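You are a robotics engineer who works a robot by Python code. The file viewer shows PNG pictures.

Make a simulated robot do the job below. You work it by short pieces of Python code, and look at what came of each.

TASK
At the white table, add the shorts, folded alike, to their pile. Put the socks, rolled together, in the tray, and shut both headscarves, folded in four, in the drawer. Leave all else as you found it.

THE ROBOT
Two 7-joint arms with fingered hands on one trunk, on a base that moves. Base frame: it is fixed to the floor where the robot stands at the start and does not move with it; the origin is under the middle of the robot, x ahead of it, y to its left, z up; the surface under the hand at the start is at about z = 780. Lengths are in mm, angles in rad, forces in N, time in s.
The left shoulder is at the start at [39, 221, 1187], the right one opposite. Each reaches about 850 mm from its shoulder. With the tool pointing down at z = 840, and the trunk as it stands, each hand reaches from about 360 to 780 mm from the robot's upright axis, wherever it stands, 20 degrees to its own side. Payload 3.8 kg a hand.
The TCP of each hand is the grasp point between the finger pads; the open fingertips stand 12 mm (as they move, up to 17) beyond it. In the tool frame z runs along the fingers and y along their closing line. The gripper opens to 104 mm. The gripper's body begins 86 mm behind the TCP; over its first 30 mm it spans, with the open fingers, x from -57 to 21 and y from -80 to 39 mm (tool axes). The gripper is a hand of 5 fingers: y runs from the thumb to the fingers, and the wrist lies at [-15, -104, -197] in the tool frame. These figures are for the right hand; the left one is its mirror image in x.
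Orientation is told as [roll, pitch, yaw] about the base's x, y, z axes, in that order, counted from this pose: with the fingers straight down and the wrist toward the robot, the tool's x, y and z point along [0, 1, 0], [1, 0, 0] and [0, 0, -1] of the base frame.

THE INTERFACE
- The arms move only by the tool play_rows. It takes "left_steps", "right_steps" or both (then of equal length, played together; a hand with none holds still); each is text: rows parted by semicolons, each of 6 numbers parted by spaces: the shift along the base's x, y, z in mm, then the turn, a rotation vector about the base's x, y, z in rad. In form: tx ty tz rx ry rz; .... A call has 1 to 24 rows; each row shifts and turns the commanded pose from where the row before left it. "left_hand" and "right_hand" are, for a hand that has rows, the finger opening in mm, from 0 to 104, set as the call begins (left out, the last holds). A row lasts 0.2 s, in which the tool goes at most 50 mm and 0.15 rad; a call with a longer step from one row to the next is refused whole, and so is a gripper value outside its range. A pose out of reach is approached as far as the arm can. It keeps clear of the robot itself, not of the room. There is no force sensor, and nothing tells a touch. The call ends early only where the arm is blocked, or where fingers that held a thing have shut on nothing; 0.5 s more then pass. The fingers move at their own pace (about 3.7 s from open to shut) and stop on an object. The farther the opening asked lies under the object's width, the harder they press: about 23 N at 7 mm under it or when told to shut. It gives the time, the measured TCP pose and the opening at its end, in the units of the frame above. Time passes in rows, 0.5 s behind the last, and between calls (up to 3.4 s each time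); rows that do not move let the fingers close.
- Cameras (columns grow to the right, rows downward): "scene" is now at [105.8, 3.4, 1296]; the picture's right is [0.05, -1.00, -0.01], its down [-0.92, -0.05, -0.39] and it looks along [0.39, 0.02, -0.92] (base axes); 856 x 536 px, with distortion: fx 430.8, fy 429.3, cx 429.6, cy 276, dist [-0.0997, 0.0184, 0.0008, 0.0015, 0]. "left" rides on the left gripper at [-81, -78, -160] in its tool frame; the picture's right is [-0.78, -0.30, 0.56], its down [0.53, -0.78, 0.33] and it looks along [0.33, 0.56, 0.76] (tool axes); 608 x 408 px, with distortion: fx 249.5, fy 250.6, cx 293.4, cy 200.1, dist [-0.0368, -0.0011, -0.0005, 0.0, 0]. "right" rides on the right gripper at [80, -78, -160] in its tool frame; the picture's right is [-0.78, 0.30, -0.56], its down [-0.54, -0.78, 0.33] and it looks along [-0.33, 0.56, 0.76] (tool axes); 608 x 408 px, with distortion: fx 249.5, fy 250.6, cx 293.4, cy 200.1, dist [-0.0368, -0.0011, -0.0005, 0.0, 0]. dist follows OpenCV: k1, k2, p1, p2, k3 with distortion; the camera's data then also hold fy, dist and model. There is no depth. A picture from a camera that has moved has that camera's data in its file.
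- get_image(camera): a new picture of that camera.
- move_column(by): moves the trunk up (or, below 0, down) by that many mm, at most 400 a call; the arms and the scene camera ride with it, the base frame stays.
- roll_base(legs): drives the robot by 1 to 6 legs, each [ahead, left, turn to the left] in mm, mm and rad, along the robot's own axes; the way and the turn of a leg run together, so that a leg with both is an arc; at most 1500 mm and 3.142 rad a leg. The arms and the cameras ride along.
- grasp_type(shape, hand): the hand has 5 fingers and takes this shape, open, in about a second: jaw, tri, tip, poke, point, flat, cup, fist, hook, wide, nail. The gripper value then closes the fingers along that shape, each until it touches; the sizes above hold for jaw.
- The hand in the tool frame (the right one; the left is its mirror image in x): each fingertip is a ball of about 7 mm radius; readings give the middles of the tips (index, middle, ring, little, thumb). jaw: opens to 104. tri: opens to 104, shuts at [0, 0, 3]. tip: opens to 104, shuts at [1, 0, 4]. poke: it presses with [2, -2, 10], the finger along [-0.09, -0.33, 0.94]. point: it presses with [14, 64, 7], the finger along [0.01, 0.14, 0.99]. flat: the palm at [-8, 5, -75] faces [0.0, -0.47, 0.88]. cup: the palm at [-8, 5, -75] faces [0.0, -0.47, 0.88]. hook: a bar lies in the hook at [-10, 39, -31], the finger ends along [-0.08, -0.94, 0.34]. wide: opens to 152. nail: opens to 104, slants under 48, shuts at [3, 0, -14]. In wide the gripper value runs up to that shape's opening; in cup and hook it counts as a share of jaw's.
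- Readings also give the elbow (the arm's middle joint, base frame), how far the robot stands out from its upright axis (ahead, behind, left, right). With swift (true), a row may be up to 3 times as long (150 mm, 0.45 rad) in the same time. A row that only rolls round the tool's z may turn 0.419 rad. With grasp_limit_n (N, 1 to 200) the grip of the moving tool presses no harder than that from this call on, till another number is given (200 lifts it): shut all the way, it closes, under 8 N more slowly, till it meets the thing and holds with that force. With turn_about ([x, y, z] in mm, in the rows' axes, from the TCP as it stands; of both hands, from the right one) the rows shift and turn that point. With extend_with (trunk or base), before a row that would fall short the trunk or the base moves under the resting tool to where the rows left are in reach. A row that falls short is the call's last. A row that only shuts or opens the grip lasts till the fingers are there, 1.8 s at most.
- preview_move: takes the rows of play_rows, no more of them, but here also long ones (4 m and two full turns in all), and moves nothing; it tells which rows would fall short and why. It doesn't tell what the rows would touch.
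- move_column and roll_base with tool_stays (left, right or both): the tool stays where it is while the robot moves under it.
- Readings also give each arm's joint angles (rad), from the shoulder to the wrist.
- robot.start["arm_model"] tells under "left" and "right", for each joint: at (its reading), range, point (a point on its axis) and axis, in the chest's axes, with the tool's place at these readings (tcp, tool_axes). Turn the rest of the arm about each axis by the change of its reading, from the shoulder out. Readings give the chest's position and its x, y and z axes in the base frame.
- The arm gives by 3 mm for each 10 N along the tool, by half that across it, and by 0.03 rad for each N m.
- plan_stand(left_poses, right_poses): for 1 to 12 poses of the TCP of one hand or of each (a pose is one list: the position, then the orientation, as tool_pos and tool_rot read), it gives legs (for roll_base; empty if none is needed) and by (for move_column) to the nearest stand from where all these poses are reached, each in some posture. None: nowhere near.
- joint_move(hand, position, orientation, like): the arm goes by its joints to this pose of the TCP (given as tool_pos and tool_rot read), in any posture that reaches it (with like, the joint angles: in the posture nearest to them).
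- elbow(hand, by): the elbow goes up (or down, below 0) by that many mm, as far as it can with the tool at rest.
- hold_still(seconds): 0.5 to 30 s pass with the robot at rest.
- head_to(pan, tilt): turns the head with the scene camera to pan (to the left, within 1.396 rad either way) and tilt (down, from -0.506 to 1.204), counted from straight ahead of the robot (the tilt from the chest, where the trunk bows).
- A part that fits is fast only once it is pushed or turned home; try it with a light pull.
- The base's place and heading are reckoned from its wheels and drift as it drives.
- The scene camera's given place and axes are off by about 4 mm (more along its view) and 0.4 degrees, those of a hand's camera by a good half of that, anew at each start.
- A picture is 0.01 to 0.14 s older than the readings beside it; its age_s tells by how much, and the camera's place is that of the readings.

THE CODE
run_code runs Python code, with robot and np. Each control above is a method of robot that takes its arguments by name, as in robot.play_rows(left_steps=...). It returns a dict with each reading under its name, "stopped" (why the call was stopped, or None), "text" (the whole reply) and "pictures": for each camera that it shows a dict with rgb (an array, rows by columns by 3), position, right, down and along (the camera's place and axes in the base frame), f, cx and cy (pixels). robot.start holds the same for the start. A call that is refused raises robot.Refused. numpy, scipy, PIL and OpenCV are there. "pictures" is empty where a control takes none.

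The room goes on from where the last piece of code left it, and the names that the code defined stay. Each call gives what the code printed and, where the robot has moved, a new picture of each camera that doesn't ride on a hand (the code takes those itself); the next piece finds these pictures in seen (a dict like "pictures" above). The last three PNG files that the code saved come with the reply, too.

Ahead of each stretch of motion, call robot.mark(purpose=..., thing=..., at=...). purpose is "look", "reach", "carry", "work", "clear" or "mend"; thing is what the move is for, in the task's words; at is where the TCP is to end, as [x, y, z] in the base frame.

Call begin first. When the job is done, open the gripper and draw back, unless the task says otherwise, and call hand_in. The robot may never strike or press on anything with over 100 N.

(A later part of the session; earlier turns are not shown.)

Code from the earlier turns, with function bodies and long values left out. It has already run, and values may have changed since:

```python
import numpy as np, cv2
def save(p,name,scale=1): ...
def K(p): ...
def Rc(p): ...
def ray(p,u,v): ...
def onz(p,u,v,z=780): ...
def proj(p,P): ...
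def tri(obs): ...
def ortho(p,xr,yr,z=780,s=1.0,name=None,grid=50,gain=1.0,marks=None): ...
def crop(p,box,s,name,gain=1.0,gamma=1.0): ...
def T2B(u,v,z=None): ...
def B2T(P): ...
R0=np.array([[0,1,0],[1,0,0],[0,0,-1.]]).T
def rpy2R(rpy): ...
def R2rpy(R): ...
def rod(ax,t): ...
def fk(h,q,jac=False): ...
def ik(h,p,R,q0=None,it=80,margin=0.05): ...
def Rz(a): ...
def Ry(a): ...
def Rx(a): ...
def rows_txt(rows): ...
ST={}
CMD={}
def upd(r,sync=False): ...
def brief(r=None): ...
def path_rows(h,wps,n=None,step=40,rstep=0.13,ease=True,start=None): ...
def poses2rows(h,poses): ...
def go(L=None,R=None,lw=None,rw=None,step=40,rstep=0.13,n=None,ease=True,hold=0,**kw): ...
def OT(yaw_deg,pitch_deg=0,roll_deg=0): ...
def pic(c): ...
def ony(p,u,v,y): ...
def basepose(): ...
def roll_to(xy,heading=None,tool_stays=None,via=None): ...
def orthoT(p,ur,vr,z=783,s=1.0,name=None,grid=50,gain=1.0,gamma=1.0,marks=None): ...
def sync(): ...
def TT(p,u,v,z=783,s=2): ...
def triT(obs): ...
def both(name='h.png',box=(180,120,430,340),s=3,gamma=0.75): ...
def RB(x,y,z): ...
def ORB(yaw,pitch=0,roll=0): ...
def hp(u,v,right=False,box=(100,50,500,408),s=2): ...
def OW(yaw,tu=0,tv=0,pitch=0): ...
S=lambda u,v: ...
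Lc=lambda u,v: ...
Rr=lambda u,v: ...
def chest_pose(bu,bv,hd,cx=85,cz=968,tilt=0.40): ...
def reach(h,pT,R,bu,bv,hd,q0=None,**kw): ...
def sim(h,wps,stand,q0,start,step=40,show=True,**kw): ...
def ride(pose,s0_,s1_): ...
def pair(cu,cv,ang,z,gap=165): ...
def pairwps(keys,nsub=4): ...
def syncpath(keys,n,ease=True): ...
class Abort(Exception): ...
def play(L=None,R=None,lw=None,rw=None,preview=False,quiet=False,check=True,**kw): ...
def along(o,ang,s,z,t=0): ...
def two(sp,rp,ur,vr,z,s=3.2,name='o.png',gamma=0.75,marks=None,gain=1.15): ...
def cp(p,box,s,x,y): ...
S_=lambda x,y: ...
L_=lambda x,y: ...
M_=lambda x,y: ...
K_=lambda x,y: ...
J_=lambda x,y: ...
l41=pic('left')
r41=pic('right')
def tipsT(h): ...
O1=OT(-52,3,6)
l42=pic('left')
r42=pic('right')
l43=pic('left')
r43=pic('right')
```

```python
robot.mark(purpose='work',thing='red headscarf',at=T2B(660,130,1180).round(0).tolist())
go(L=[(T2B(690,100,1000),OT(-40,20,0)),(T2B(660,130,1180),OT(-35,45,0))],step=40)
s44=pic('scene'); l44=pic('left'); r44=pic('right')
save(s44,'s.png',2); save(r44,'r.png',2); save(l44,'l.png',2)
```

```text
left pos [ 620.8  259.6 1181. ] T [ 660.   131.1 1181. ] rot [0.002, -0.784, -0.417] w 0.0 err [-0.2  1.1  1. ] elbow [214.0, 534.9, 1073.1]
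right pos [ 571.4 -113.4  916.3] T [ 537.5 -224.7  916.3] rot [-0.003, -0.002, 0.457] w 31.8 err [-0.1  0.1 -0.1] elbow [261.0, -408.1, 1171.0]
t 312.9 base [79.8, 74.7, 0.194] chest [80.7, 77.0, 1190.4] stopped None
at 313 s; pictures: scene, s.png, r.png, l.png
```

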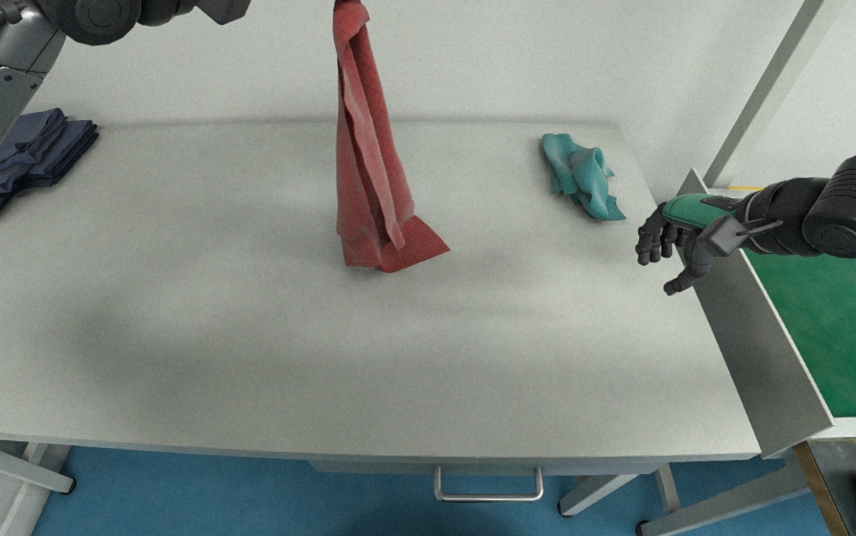

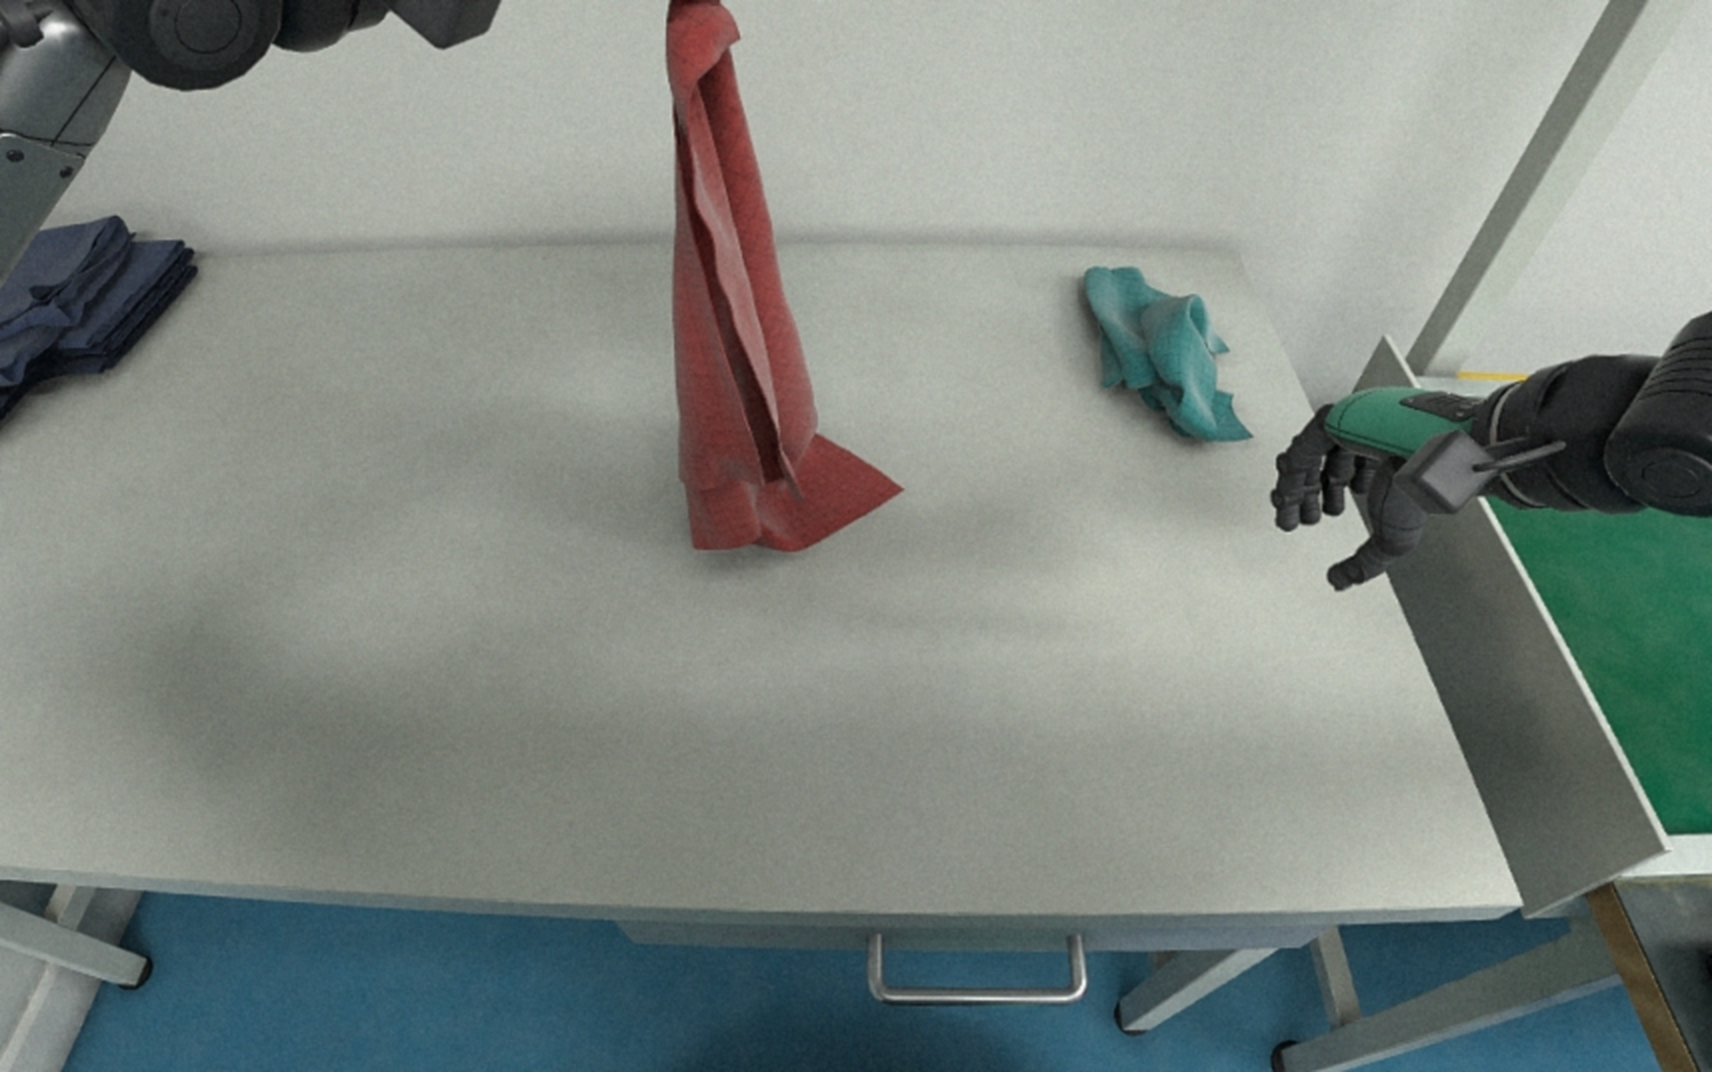

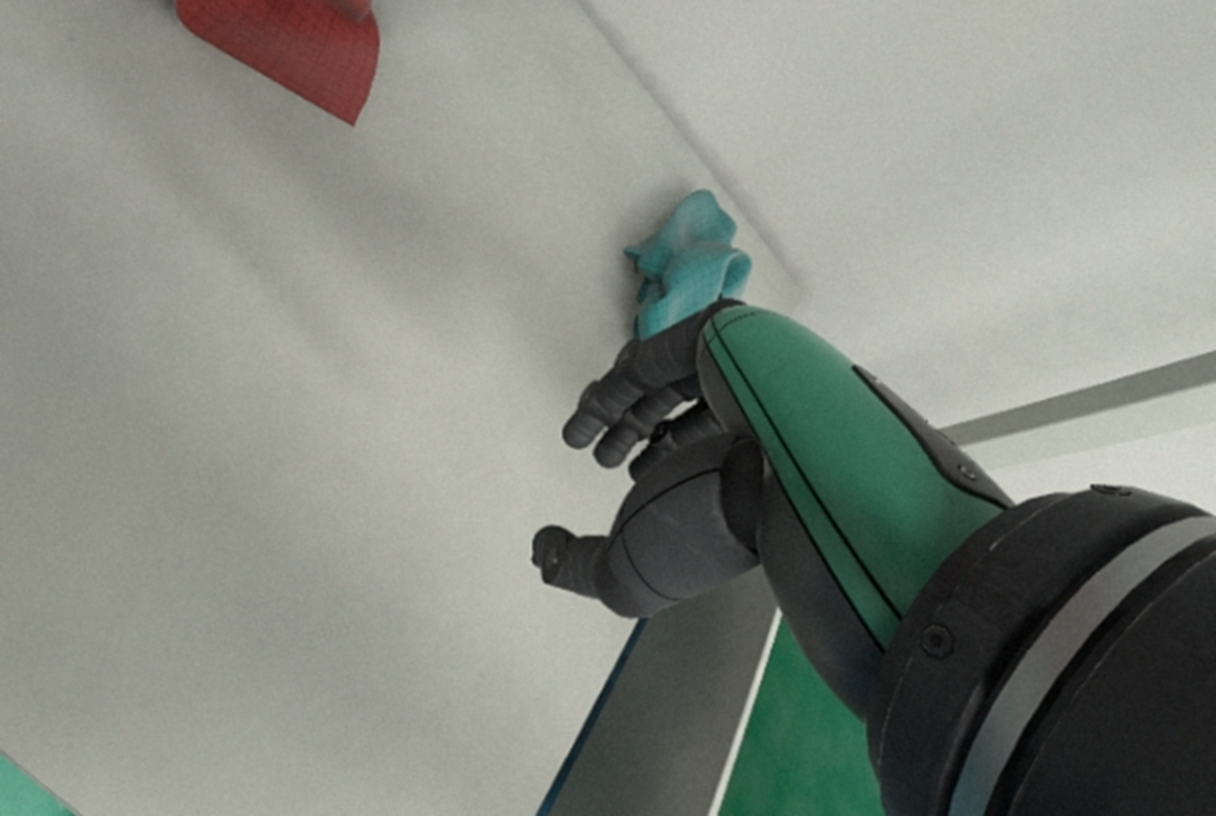

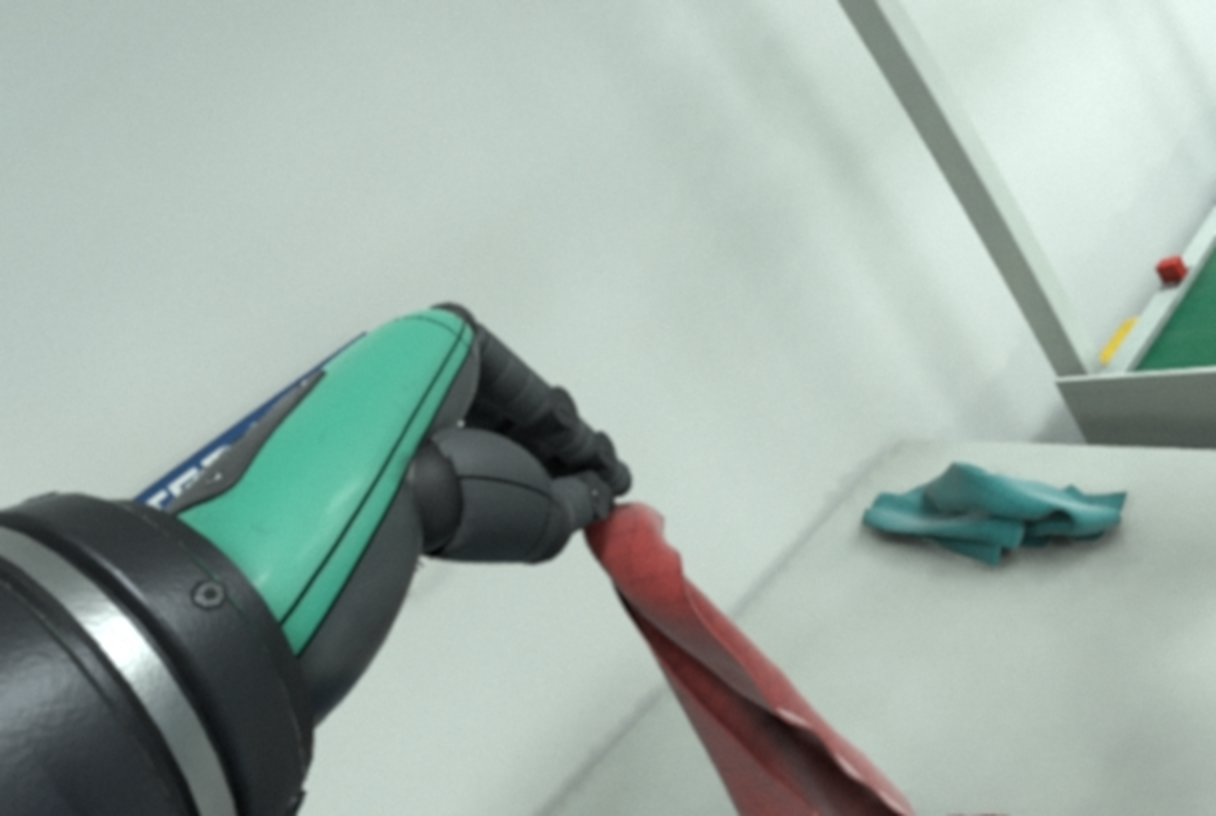

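```python
crop(s44,(315,130,465,290),7.5,'c0.png',gamma=0.7)
crop(s44,(315,0,435,140),8,'c1.png',gamma=0.7)
crop(l44,(270,220,510,408),5,'c2.png',gamma=0.7)
print(TT(s44,903,489),TT(s44,797,551),TT(s44,818,433),TT(s44,695,548))
```

```text
[705.  18. 783.] [639. 104. 783.] [773.  91. 783.] [643. 185. 783.]
at 313 s; pictures: c0.png, c1.png, c2.png
```

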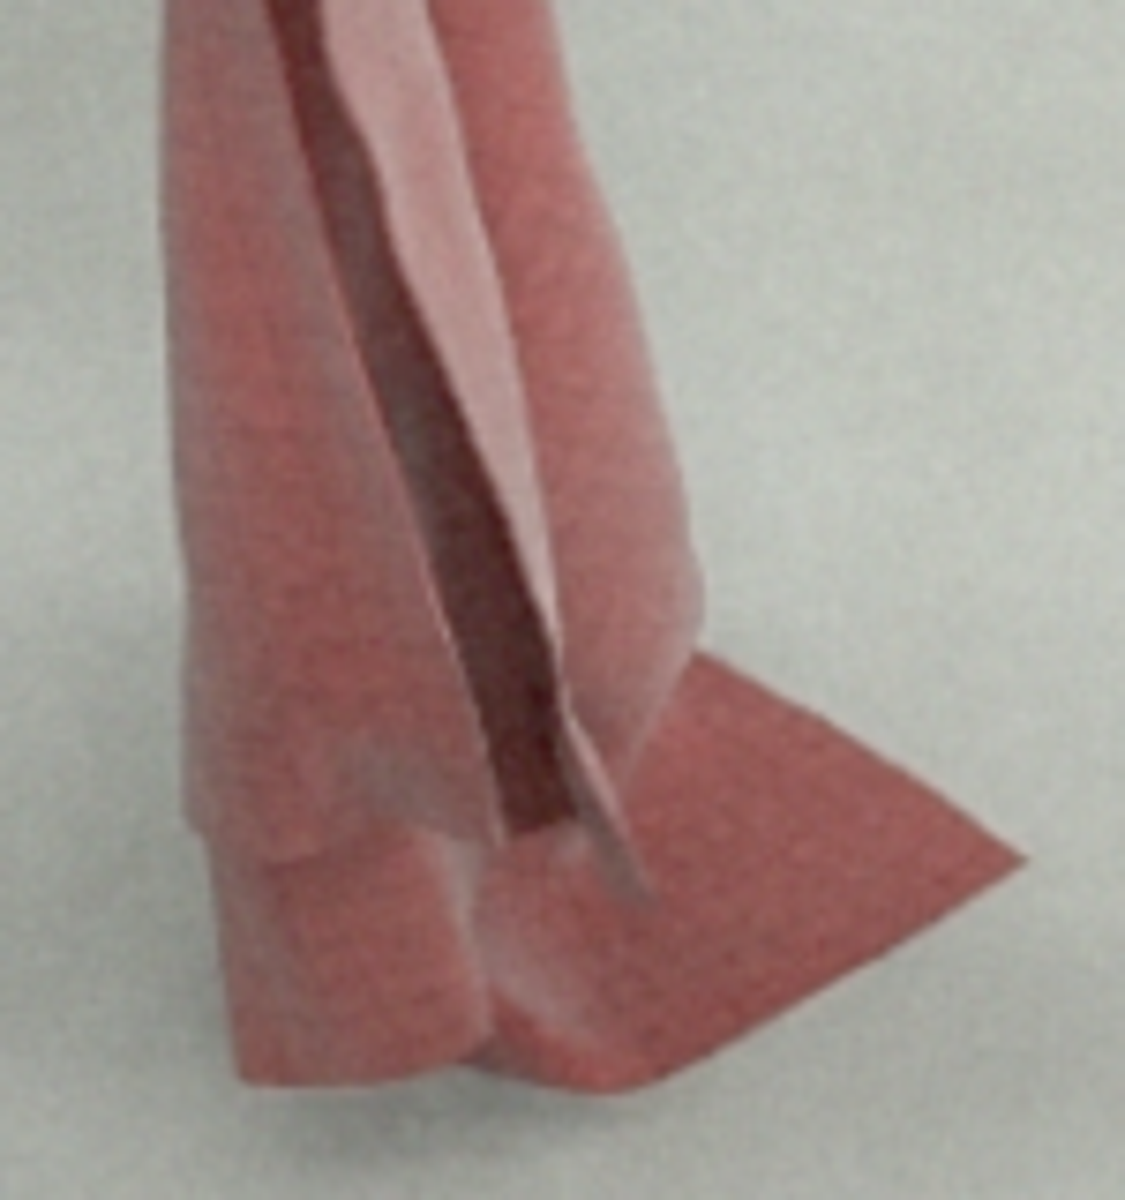

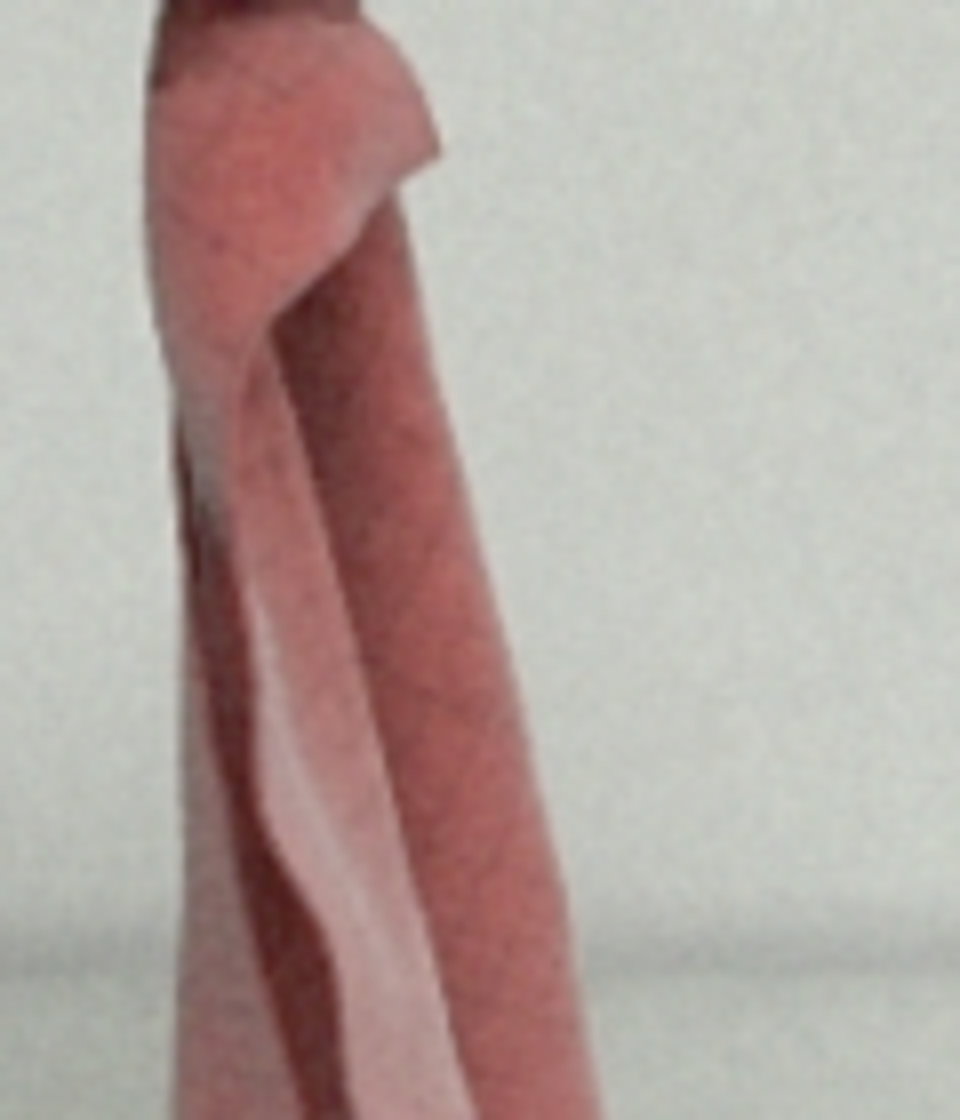

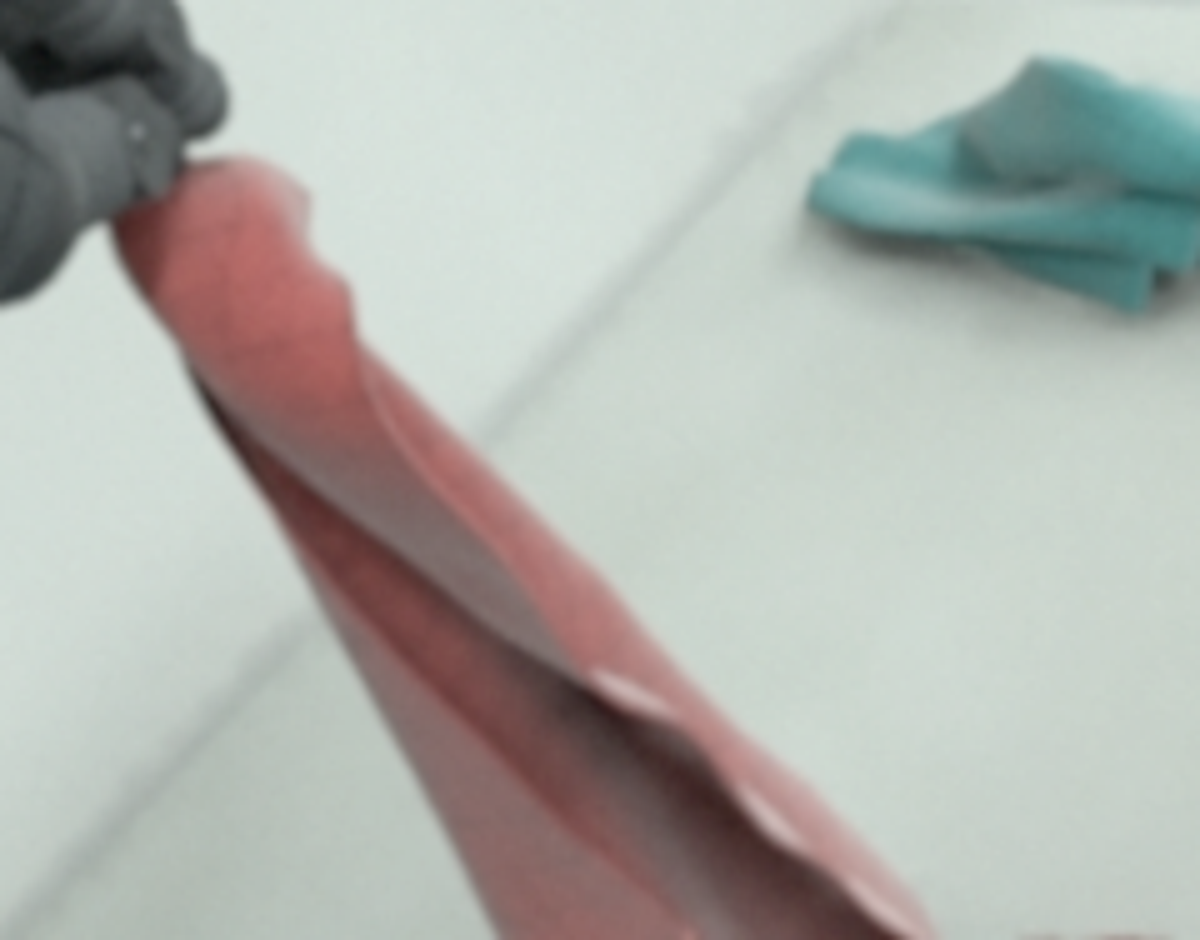

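```python
wl=[(T2B(690,60,1320),OT(0,55,0))]
wr=[(T2B(545,-190,950),OT(-10,0,45)),(T2B(560,-110,965),OT(-45,0,90))]
pv=go(L=wl,R=wr,preview=True,rstep=0.14)
stand=(*B2T(np.r_[basepose()[:2],0])[:2],0)
KW=dict(cx=0,cz=1190,tilt=0.1)
for h,w in(('left',wl),('right',wr)):
    sim(h,w,stand,ST[h+'_joint angles'],CMD[h],**KW)
print([ (j['range']) for j in robot.start['arm_model']['right']['joints']] if 'joints' in robot.start['arm_model']['right'] else robot.start['arm_model']['right'])
```

```text
every row is in reach
   left [ 663.  123. 1194.] e 0.0 [ 1.02  0.76 -0.61  2.09  0.7  -0.87  0.52] el [ 326.  466. 1071.] d 363
   left [ 669.  109. 1222.] e 0.1 [ 1.1   0.64 -0.64  2.09  0.48 -1.04  0.65] el [ 352.  438. 1073.] d 363
   left [ 675.   95. 1250.] e 0.1 [ 1.18  0.52 -0.69  2.06  0.3  -1.19  0.73] el [ 376.  406. 1083.] d 371
   left [ 681.   81. 1278.] e 0.1 [ 1.28  0.4  -0.75  2.    0.14 -1.32  0.79] el [ 397.  373. 1100.] d 387
   left [ 687.   67. 1306.] e 0.1 [ 1.38  0.28 -0.81  1.9   0.   -1.44  0.84] el [ 413.  339. 1123.] d 410
   left [ 690.   60. 1320.] e 0.0 [ 1.43  0.22 -0.83  1.84 -0.06 -1.49  0.86] el [ 418.  322. 1135.] d 425
   left [ 690.   60. 1320.] e 0.0 [ 1.43  0.22 -0.83  1.84 -0.06 -1.49  0.86] el [ 418.  322. 1135.] d 425
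   right [ 538. -222.  919.] e 0.0 [ 1.14  1.53 -1.26  2.21  1.08 -0.81  0.64] el [ 173. -454. 1173.] d 333
   right [ 542. -203.  938.] e 0.0 [ 1.1   1.62 -1.29  2.18  1.34 -0.49  0.81] el [ 149. -457. 1186.] d 341
   right [ 548. -176.  953.] e 0.1 [ 1.25  1.66 -1.61  2.23  0.65 -0.14  1.81] el [ 135. -457. 1184.] d 328
   right [ 555. -135.  960.] e 52.4 [ 2.1   1.75 -2.54  2.43 -0.4  -0.44  2.97] el [ 111. -454. 1149.] d 274
   right [ 560. -110.  965.] e 116.7 [ 2.17  1.87 -2.54  2.48 -0.28 -0.46  2.97] el [  83. -448. 1131.] d 259
{'at': [0.56444, 0.23475, -0.33318, 1.72072, 0.15394, -1.47253, 0.36111], 'range': [[-1.15192, 2.96706], [-0.40143, 2.56563], [-2.56563, 2.56563], [0.03491, 2.51327], [-2.86234, 2.86234], [-2.00713, 2.00713], [-3.00197, 3.00197]], 'point': [[39.8, -152.1, 0.2], [39.8, -221.2, 0.2], [85.4, -241.5, -71.8], [216.6, -279.6, -226.6], [314.4, -248.4, -190.0], [482.1, -170.5, -65.3], [519.4, -170.7, -105.7]], 'axis': [[0.0, -1.0, 0.0], [-0.8448, 0.0, -0.5351], [0.5204, -0.2325, -0.8216], [0.1587, -0.9191, 0.3606], [0.7518, 0.3492, 0.5593], [0.255, -0.9362, 0.2419], [0.6789, -0.0048, -0.7342]], 'slides': [False, False, False, False, False, False, False], 'tcp': [605.9, -156.5, -251.1], 'tool_axes': [[0.0048, 1.0, -0.0021], [0.9949, -0.0045, 0.1003], [0.1003, -0.0026, -0.995]]}
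at 317 s; pictures: scene
```

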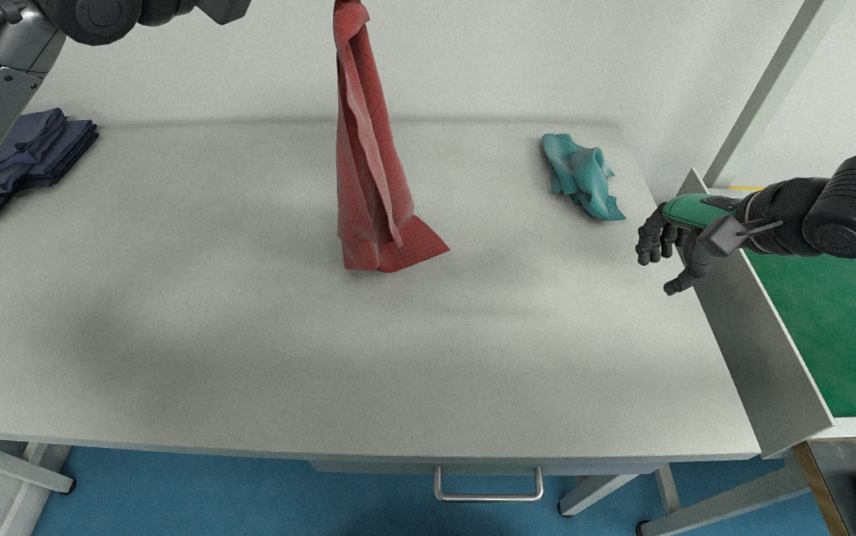

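```python
robot.mark(purpose='reach',thing='red headscarf',at=T2B(560,-110,965).round(0).tolist())
go(L=wl,R=wr,rstep=0.14,rw=45)
print(ST['right_joint angles'],ST['left_joint angles'])
s45=pic('scene'); l45=pic('left'); r45=pic('right')
save(s45,'s.png',2); save(r45,'r.png',2)
```

```text
left pos [ 664.7  195.7 1321. ] T [ 690.3   59.7 1321. ] rot [0.005, -0.963, 0.194] w 0.0 err [ 0.4 -0.2  1. ] elbow [347.9, 401.9, 1137.8]
right pos [570.3   3.4 964.2] T [ 559.6 -110.   964.2] rot [1.572, -0.002, -0.579] w 43.0 err [-0.4 -0.  -0.8] elbow [55.9, -180.2, 917.0]
t 322.4 base [79.8, 74.7, 0.194] chest [80.8, 76.8, 1189.9] stopped None
[-0.4, 0.089, 0.014, 2.262, 0.599, -0.213, 1.066] [1.438, 0.234, -0.843, 1.841, -0.056, -1.491, 0.867]
at 323 s; pictures: scene, s.png, r.png
```

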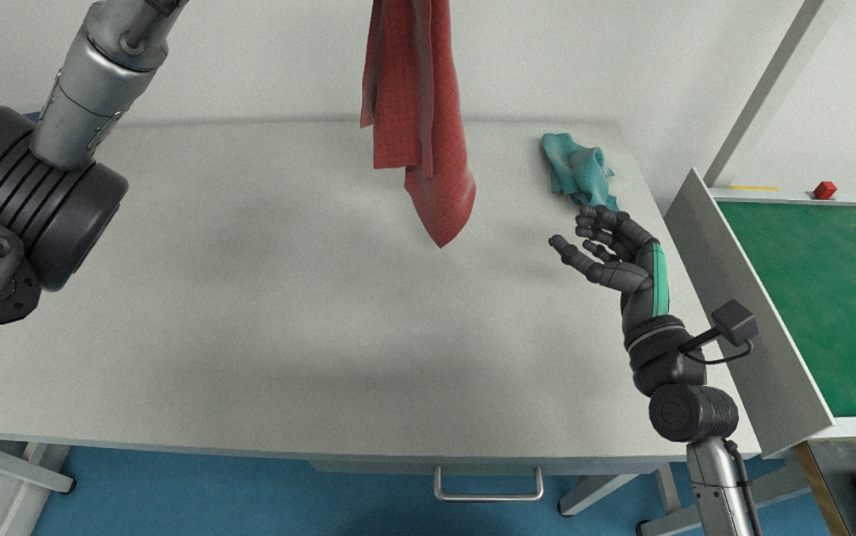

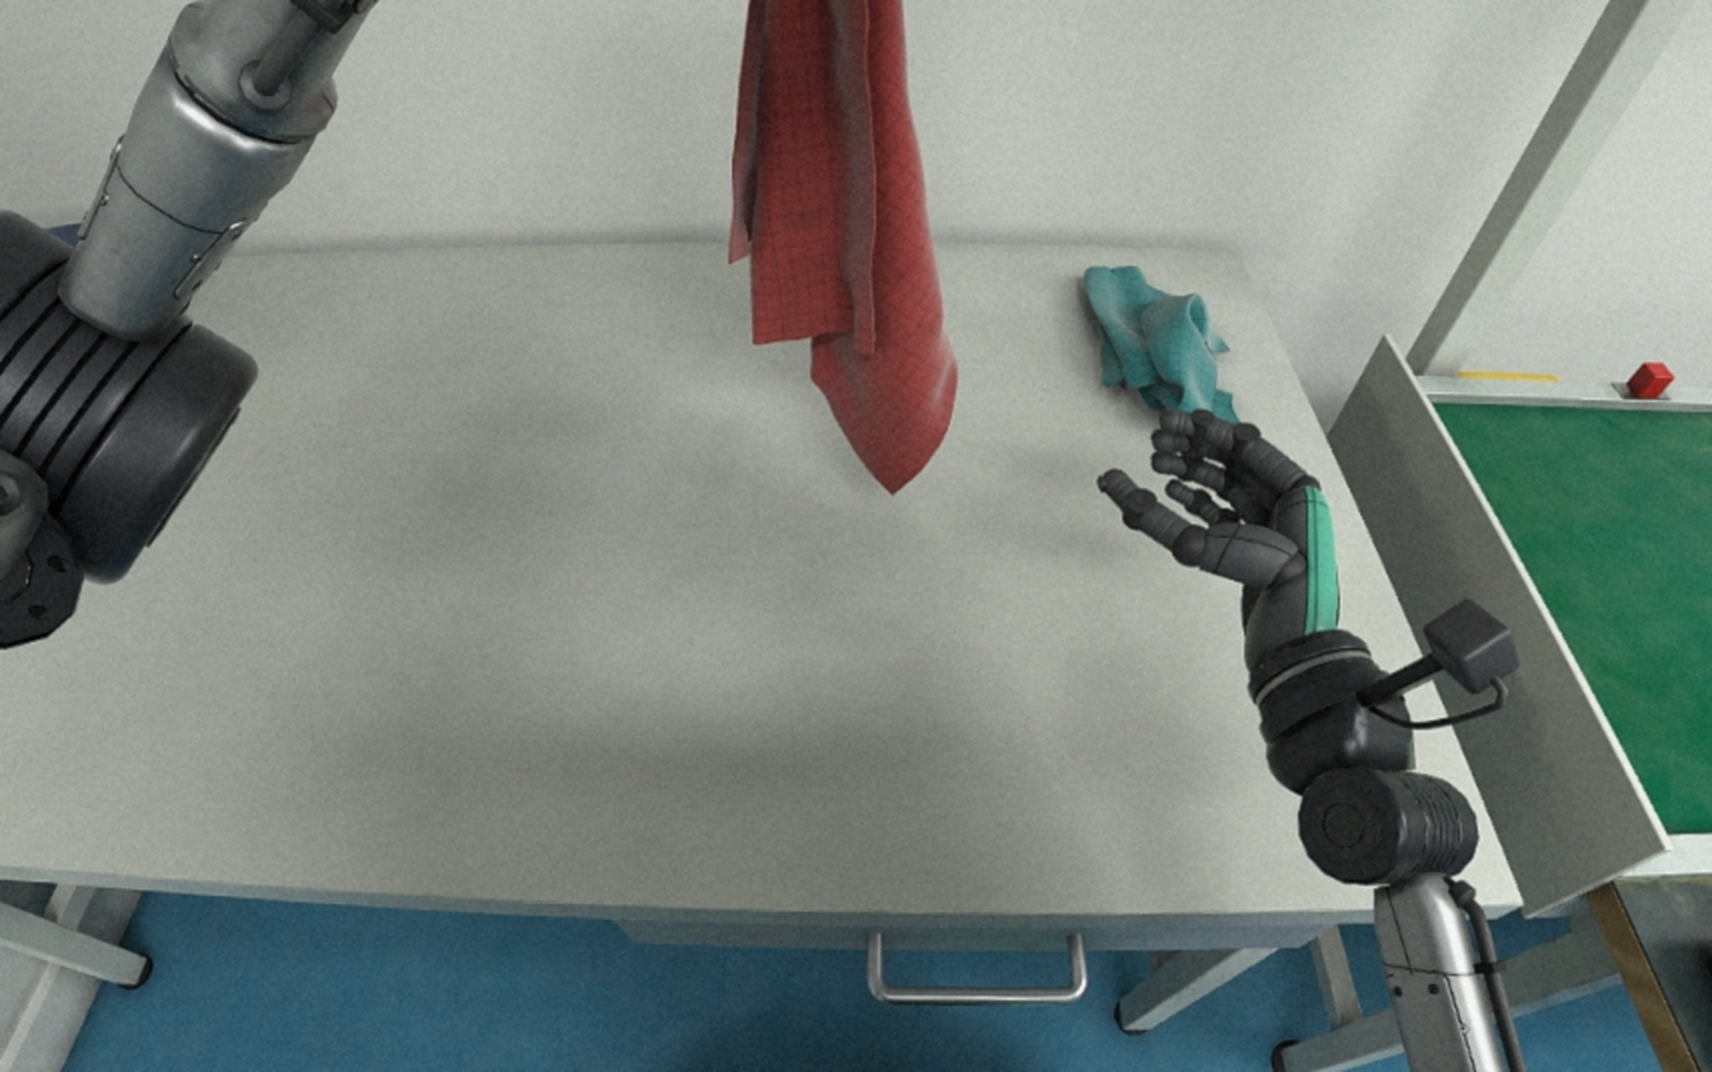

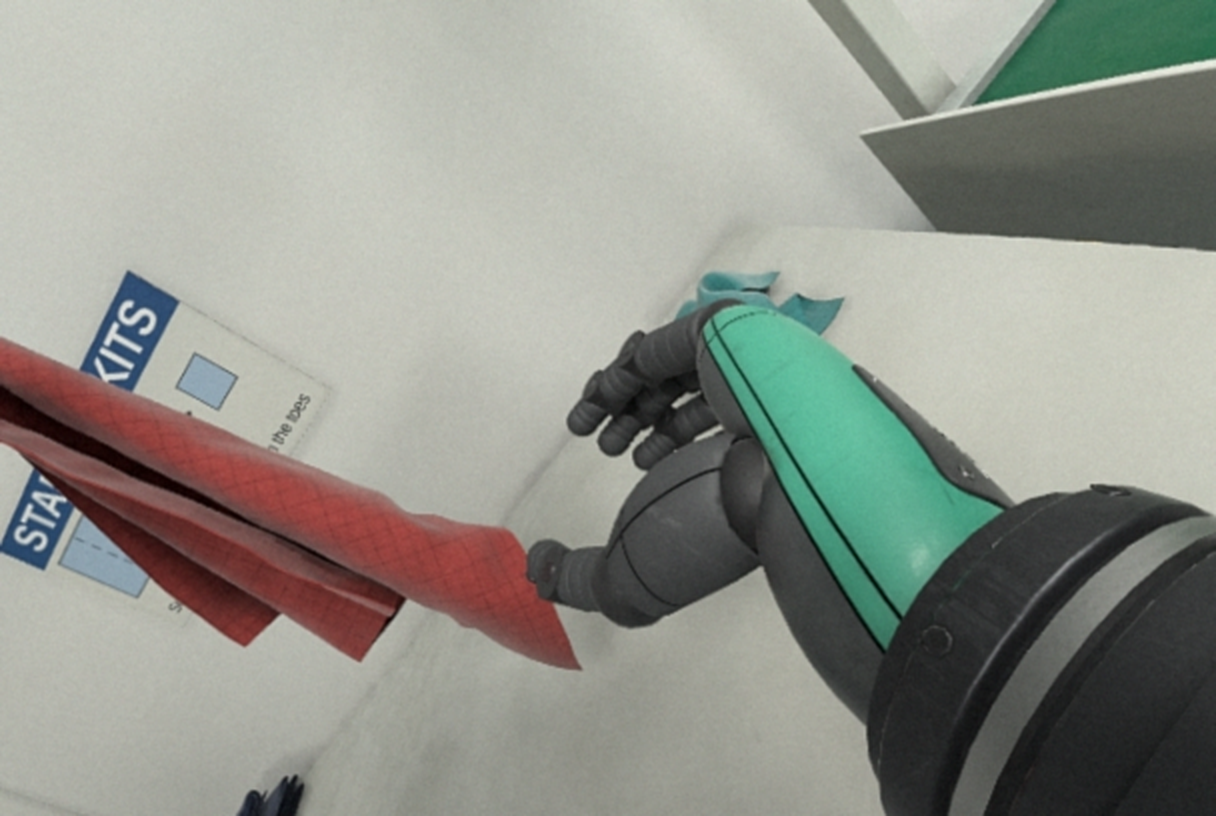

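```python
s46=pic('scene'); r46=pic('right'); l46=pic('left')
crop(s46,(340,40,500,260),5,'c0.png',gamma=0.7)
crop(r46,(0,150,320,350),4,'c1.png',gamma=0.7)
save(l46,'l.png',2)
print(np.abs(s46['rgb'].astype(int)-s45['rgb'].astype(int)).max())
```

```text
136
at 323 s; pictures: c0.png, c1.png, l.png
```

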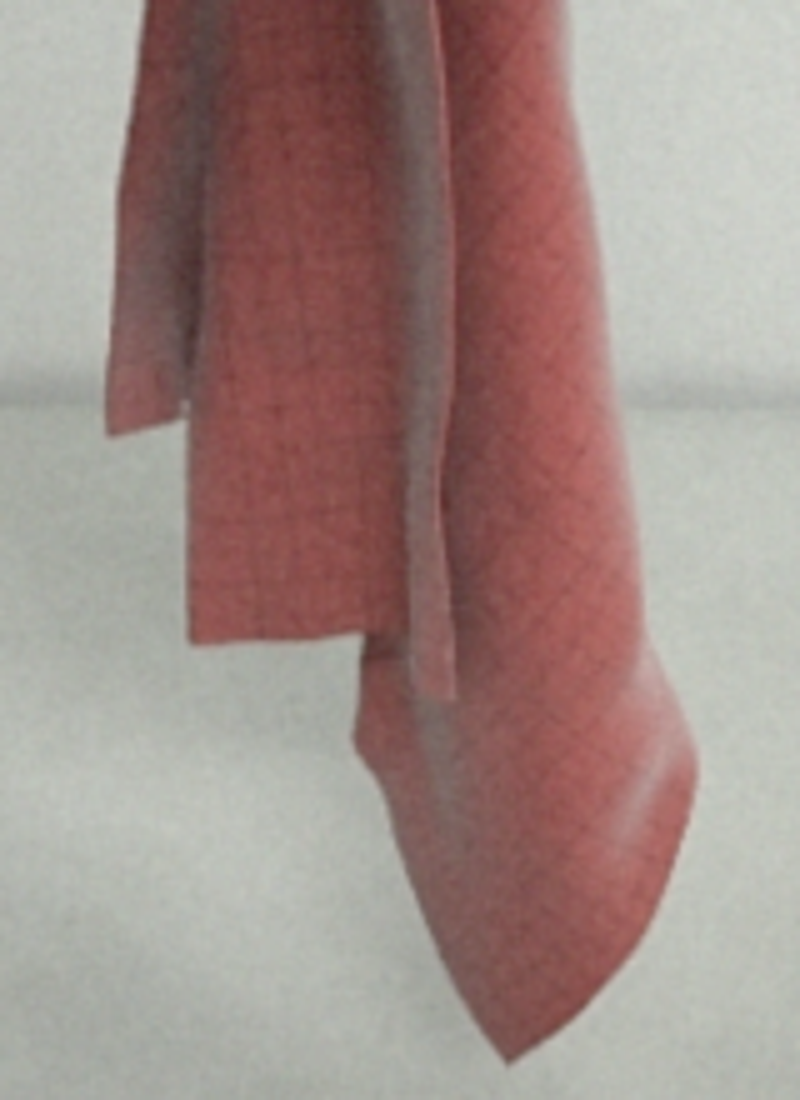

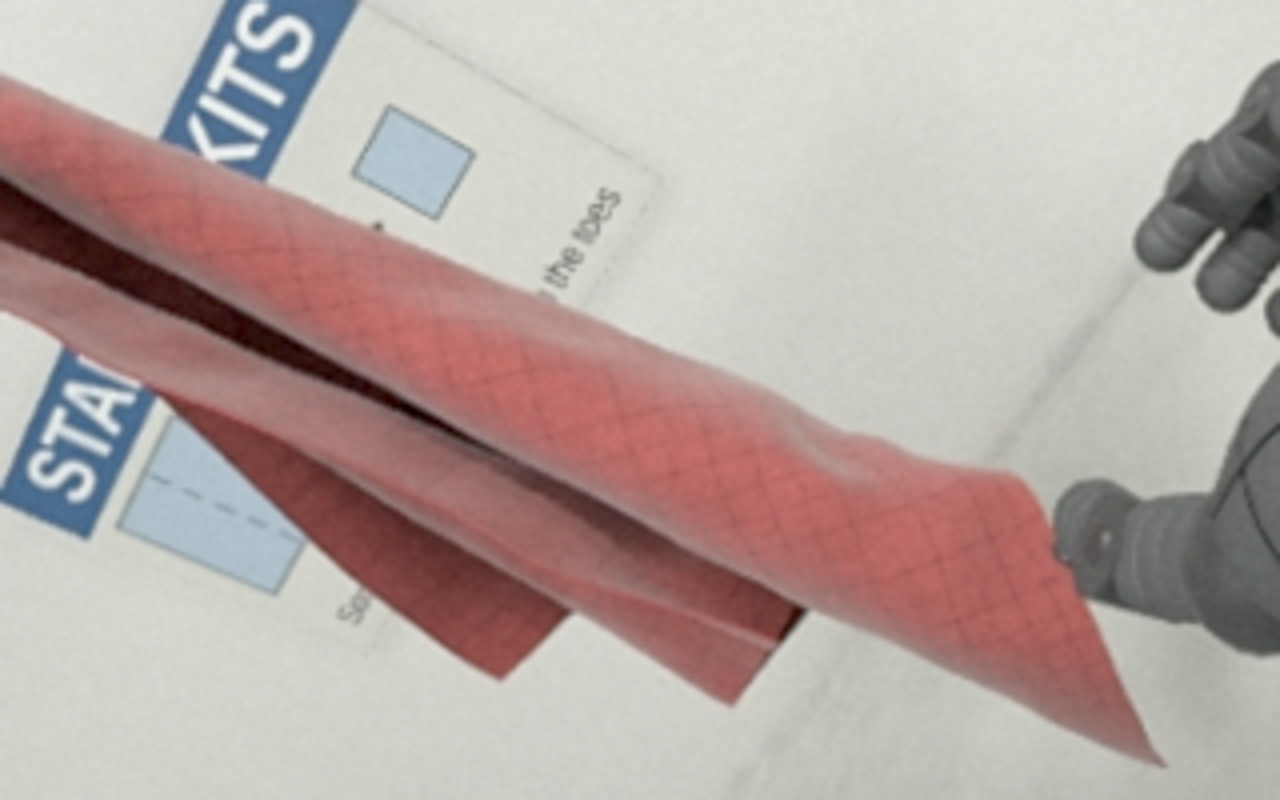

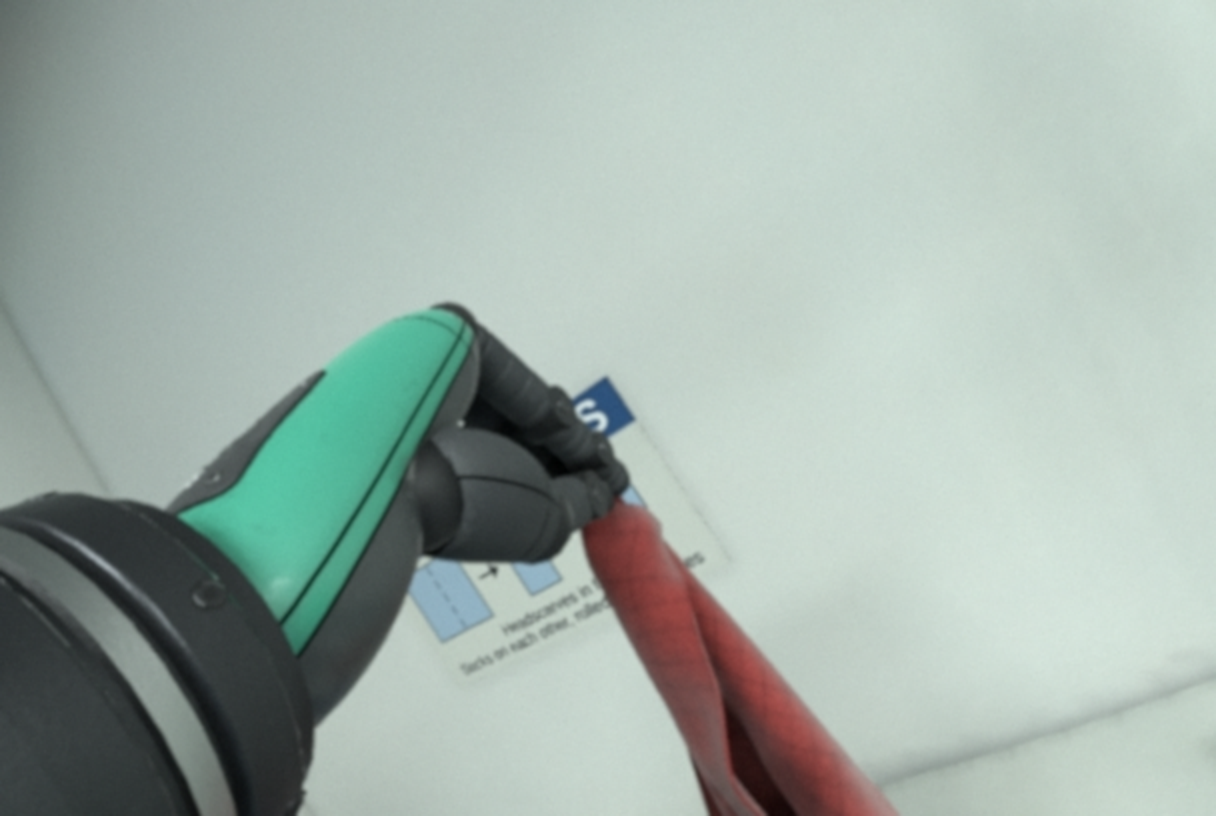

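```python
upd(robot.hold_still(seconds=2.5))
s46=pic('scene'); r46=pic('right')
crop(s46,(340,40,500,260),5,'c0.png',gamma=0.7)
crop(r46,(0,150,320,350),4,'c1.png',gamma=0.7)
```

```text
at 326 s; pictures: scene, c0.png, c1.png
```

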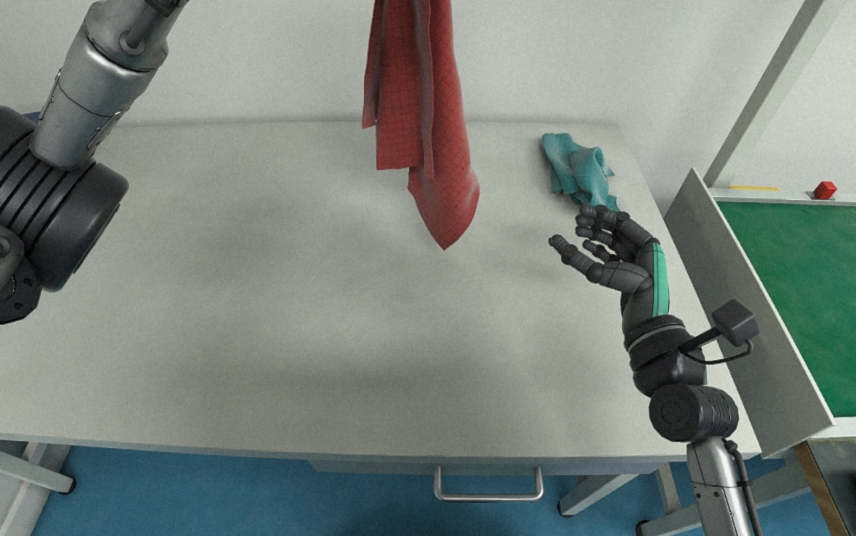

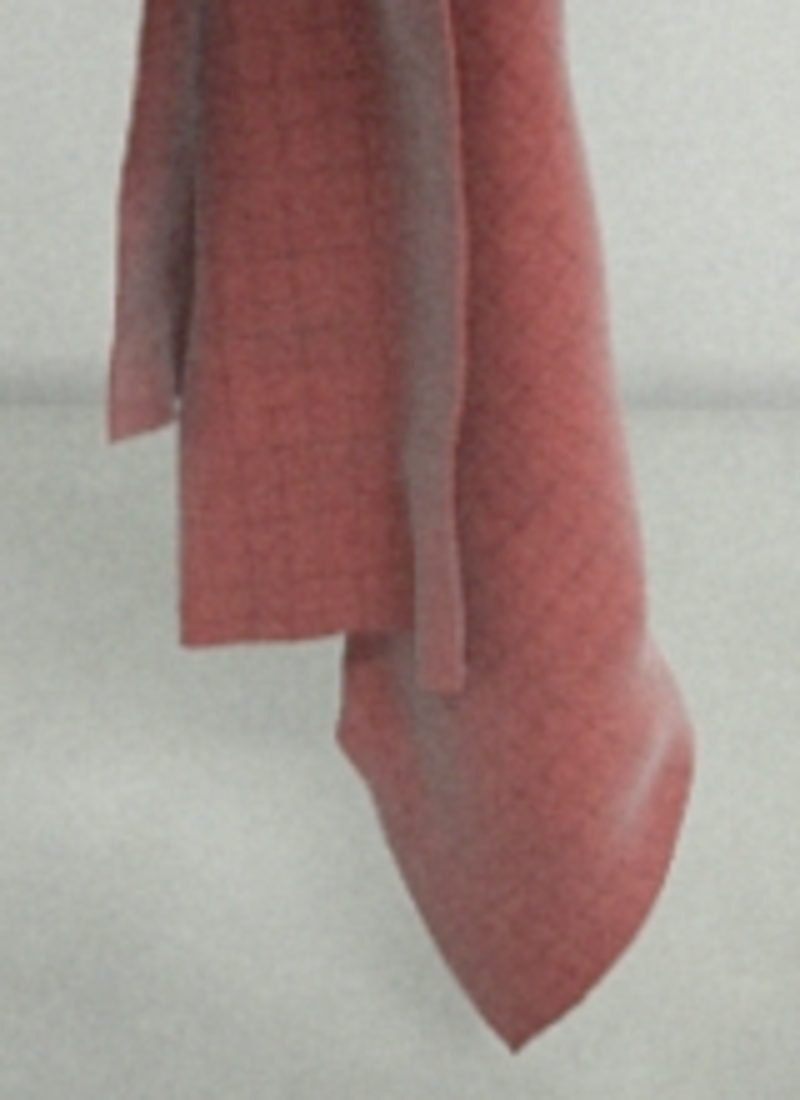

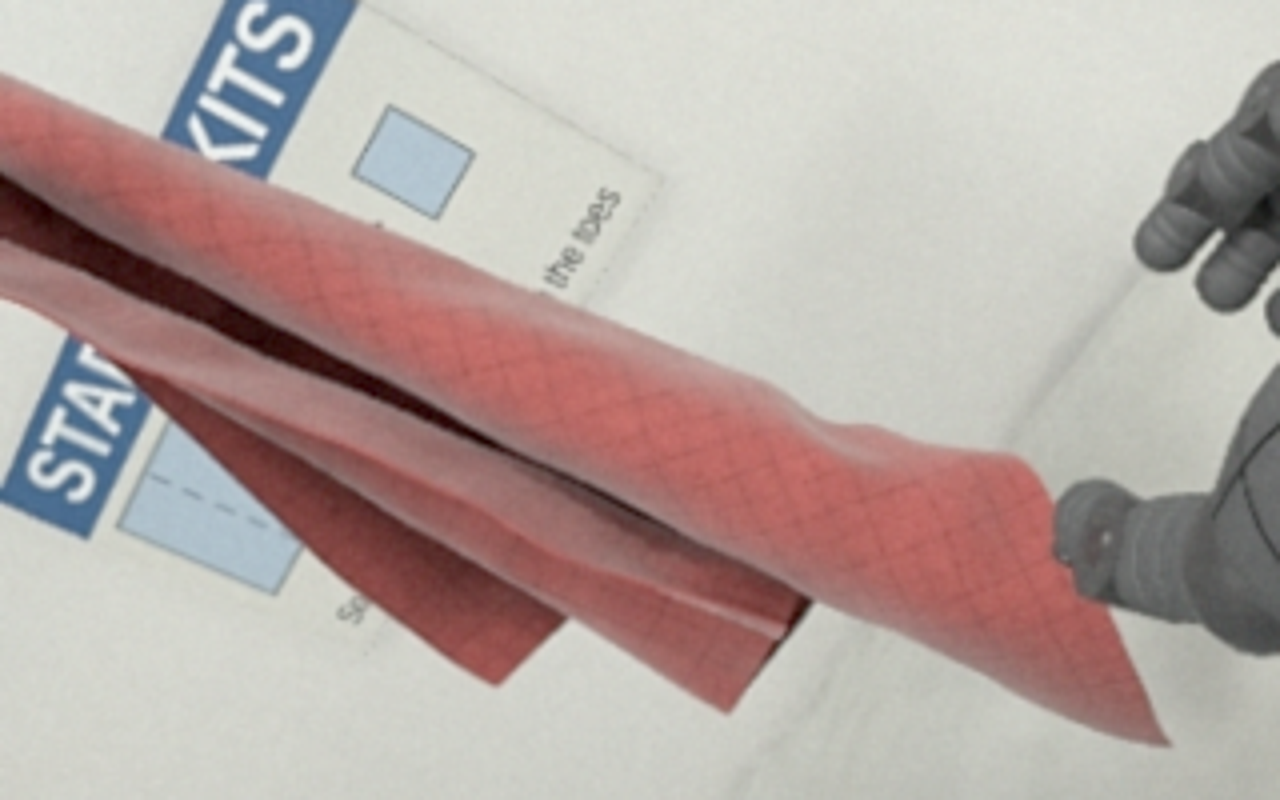

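```python
S_=lambda x,y:cp(s46,(340,40),5,x,y); R_=lambda x,y:cp(r46,(0,150),4,x,y)
print('P2',triT([S_(460,690),R_(785,635)]))
print('left fold',triT([S_(183,646),R_(728,712)]))
print('P1',triT([S_(110,443),R_(497,686)]))
print('F',triT([S_(515,1053),R_(1170,745)]))
crop(s46,(395,120,455,200),14,'c0.png',gamma=0.7)
crop(r46,(120,265,220,340),12,'c1.png',gamma=0.7)
```

```text
P2 (array([651.7,  52.7, 966.2]), array([0.3, 0.3]))
left fold (array([690.2, 126.2, 952.9]), array([1.8, 1.8]))
P1 (array([ 674.2,  135.9, 1025.7]), array([1.7, 1.7]))
F (array([654.8,  35.2, 826.5]), array([1.7, 1.7]))
at 326 s; pictures: c0.png, c1.png
```

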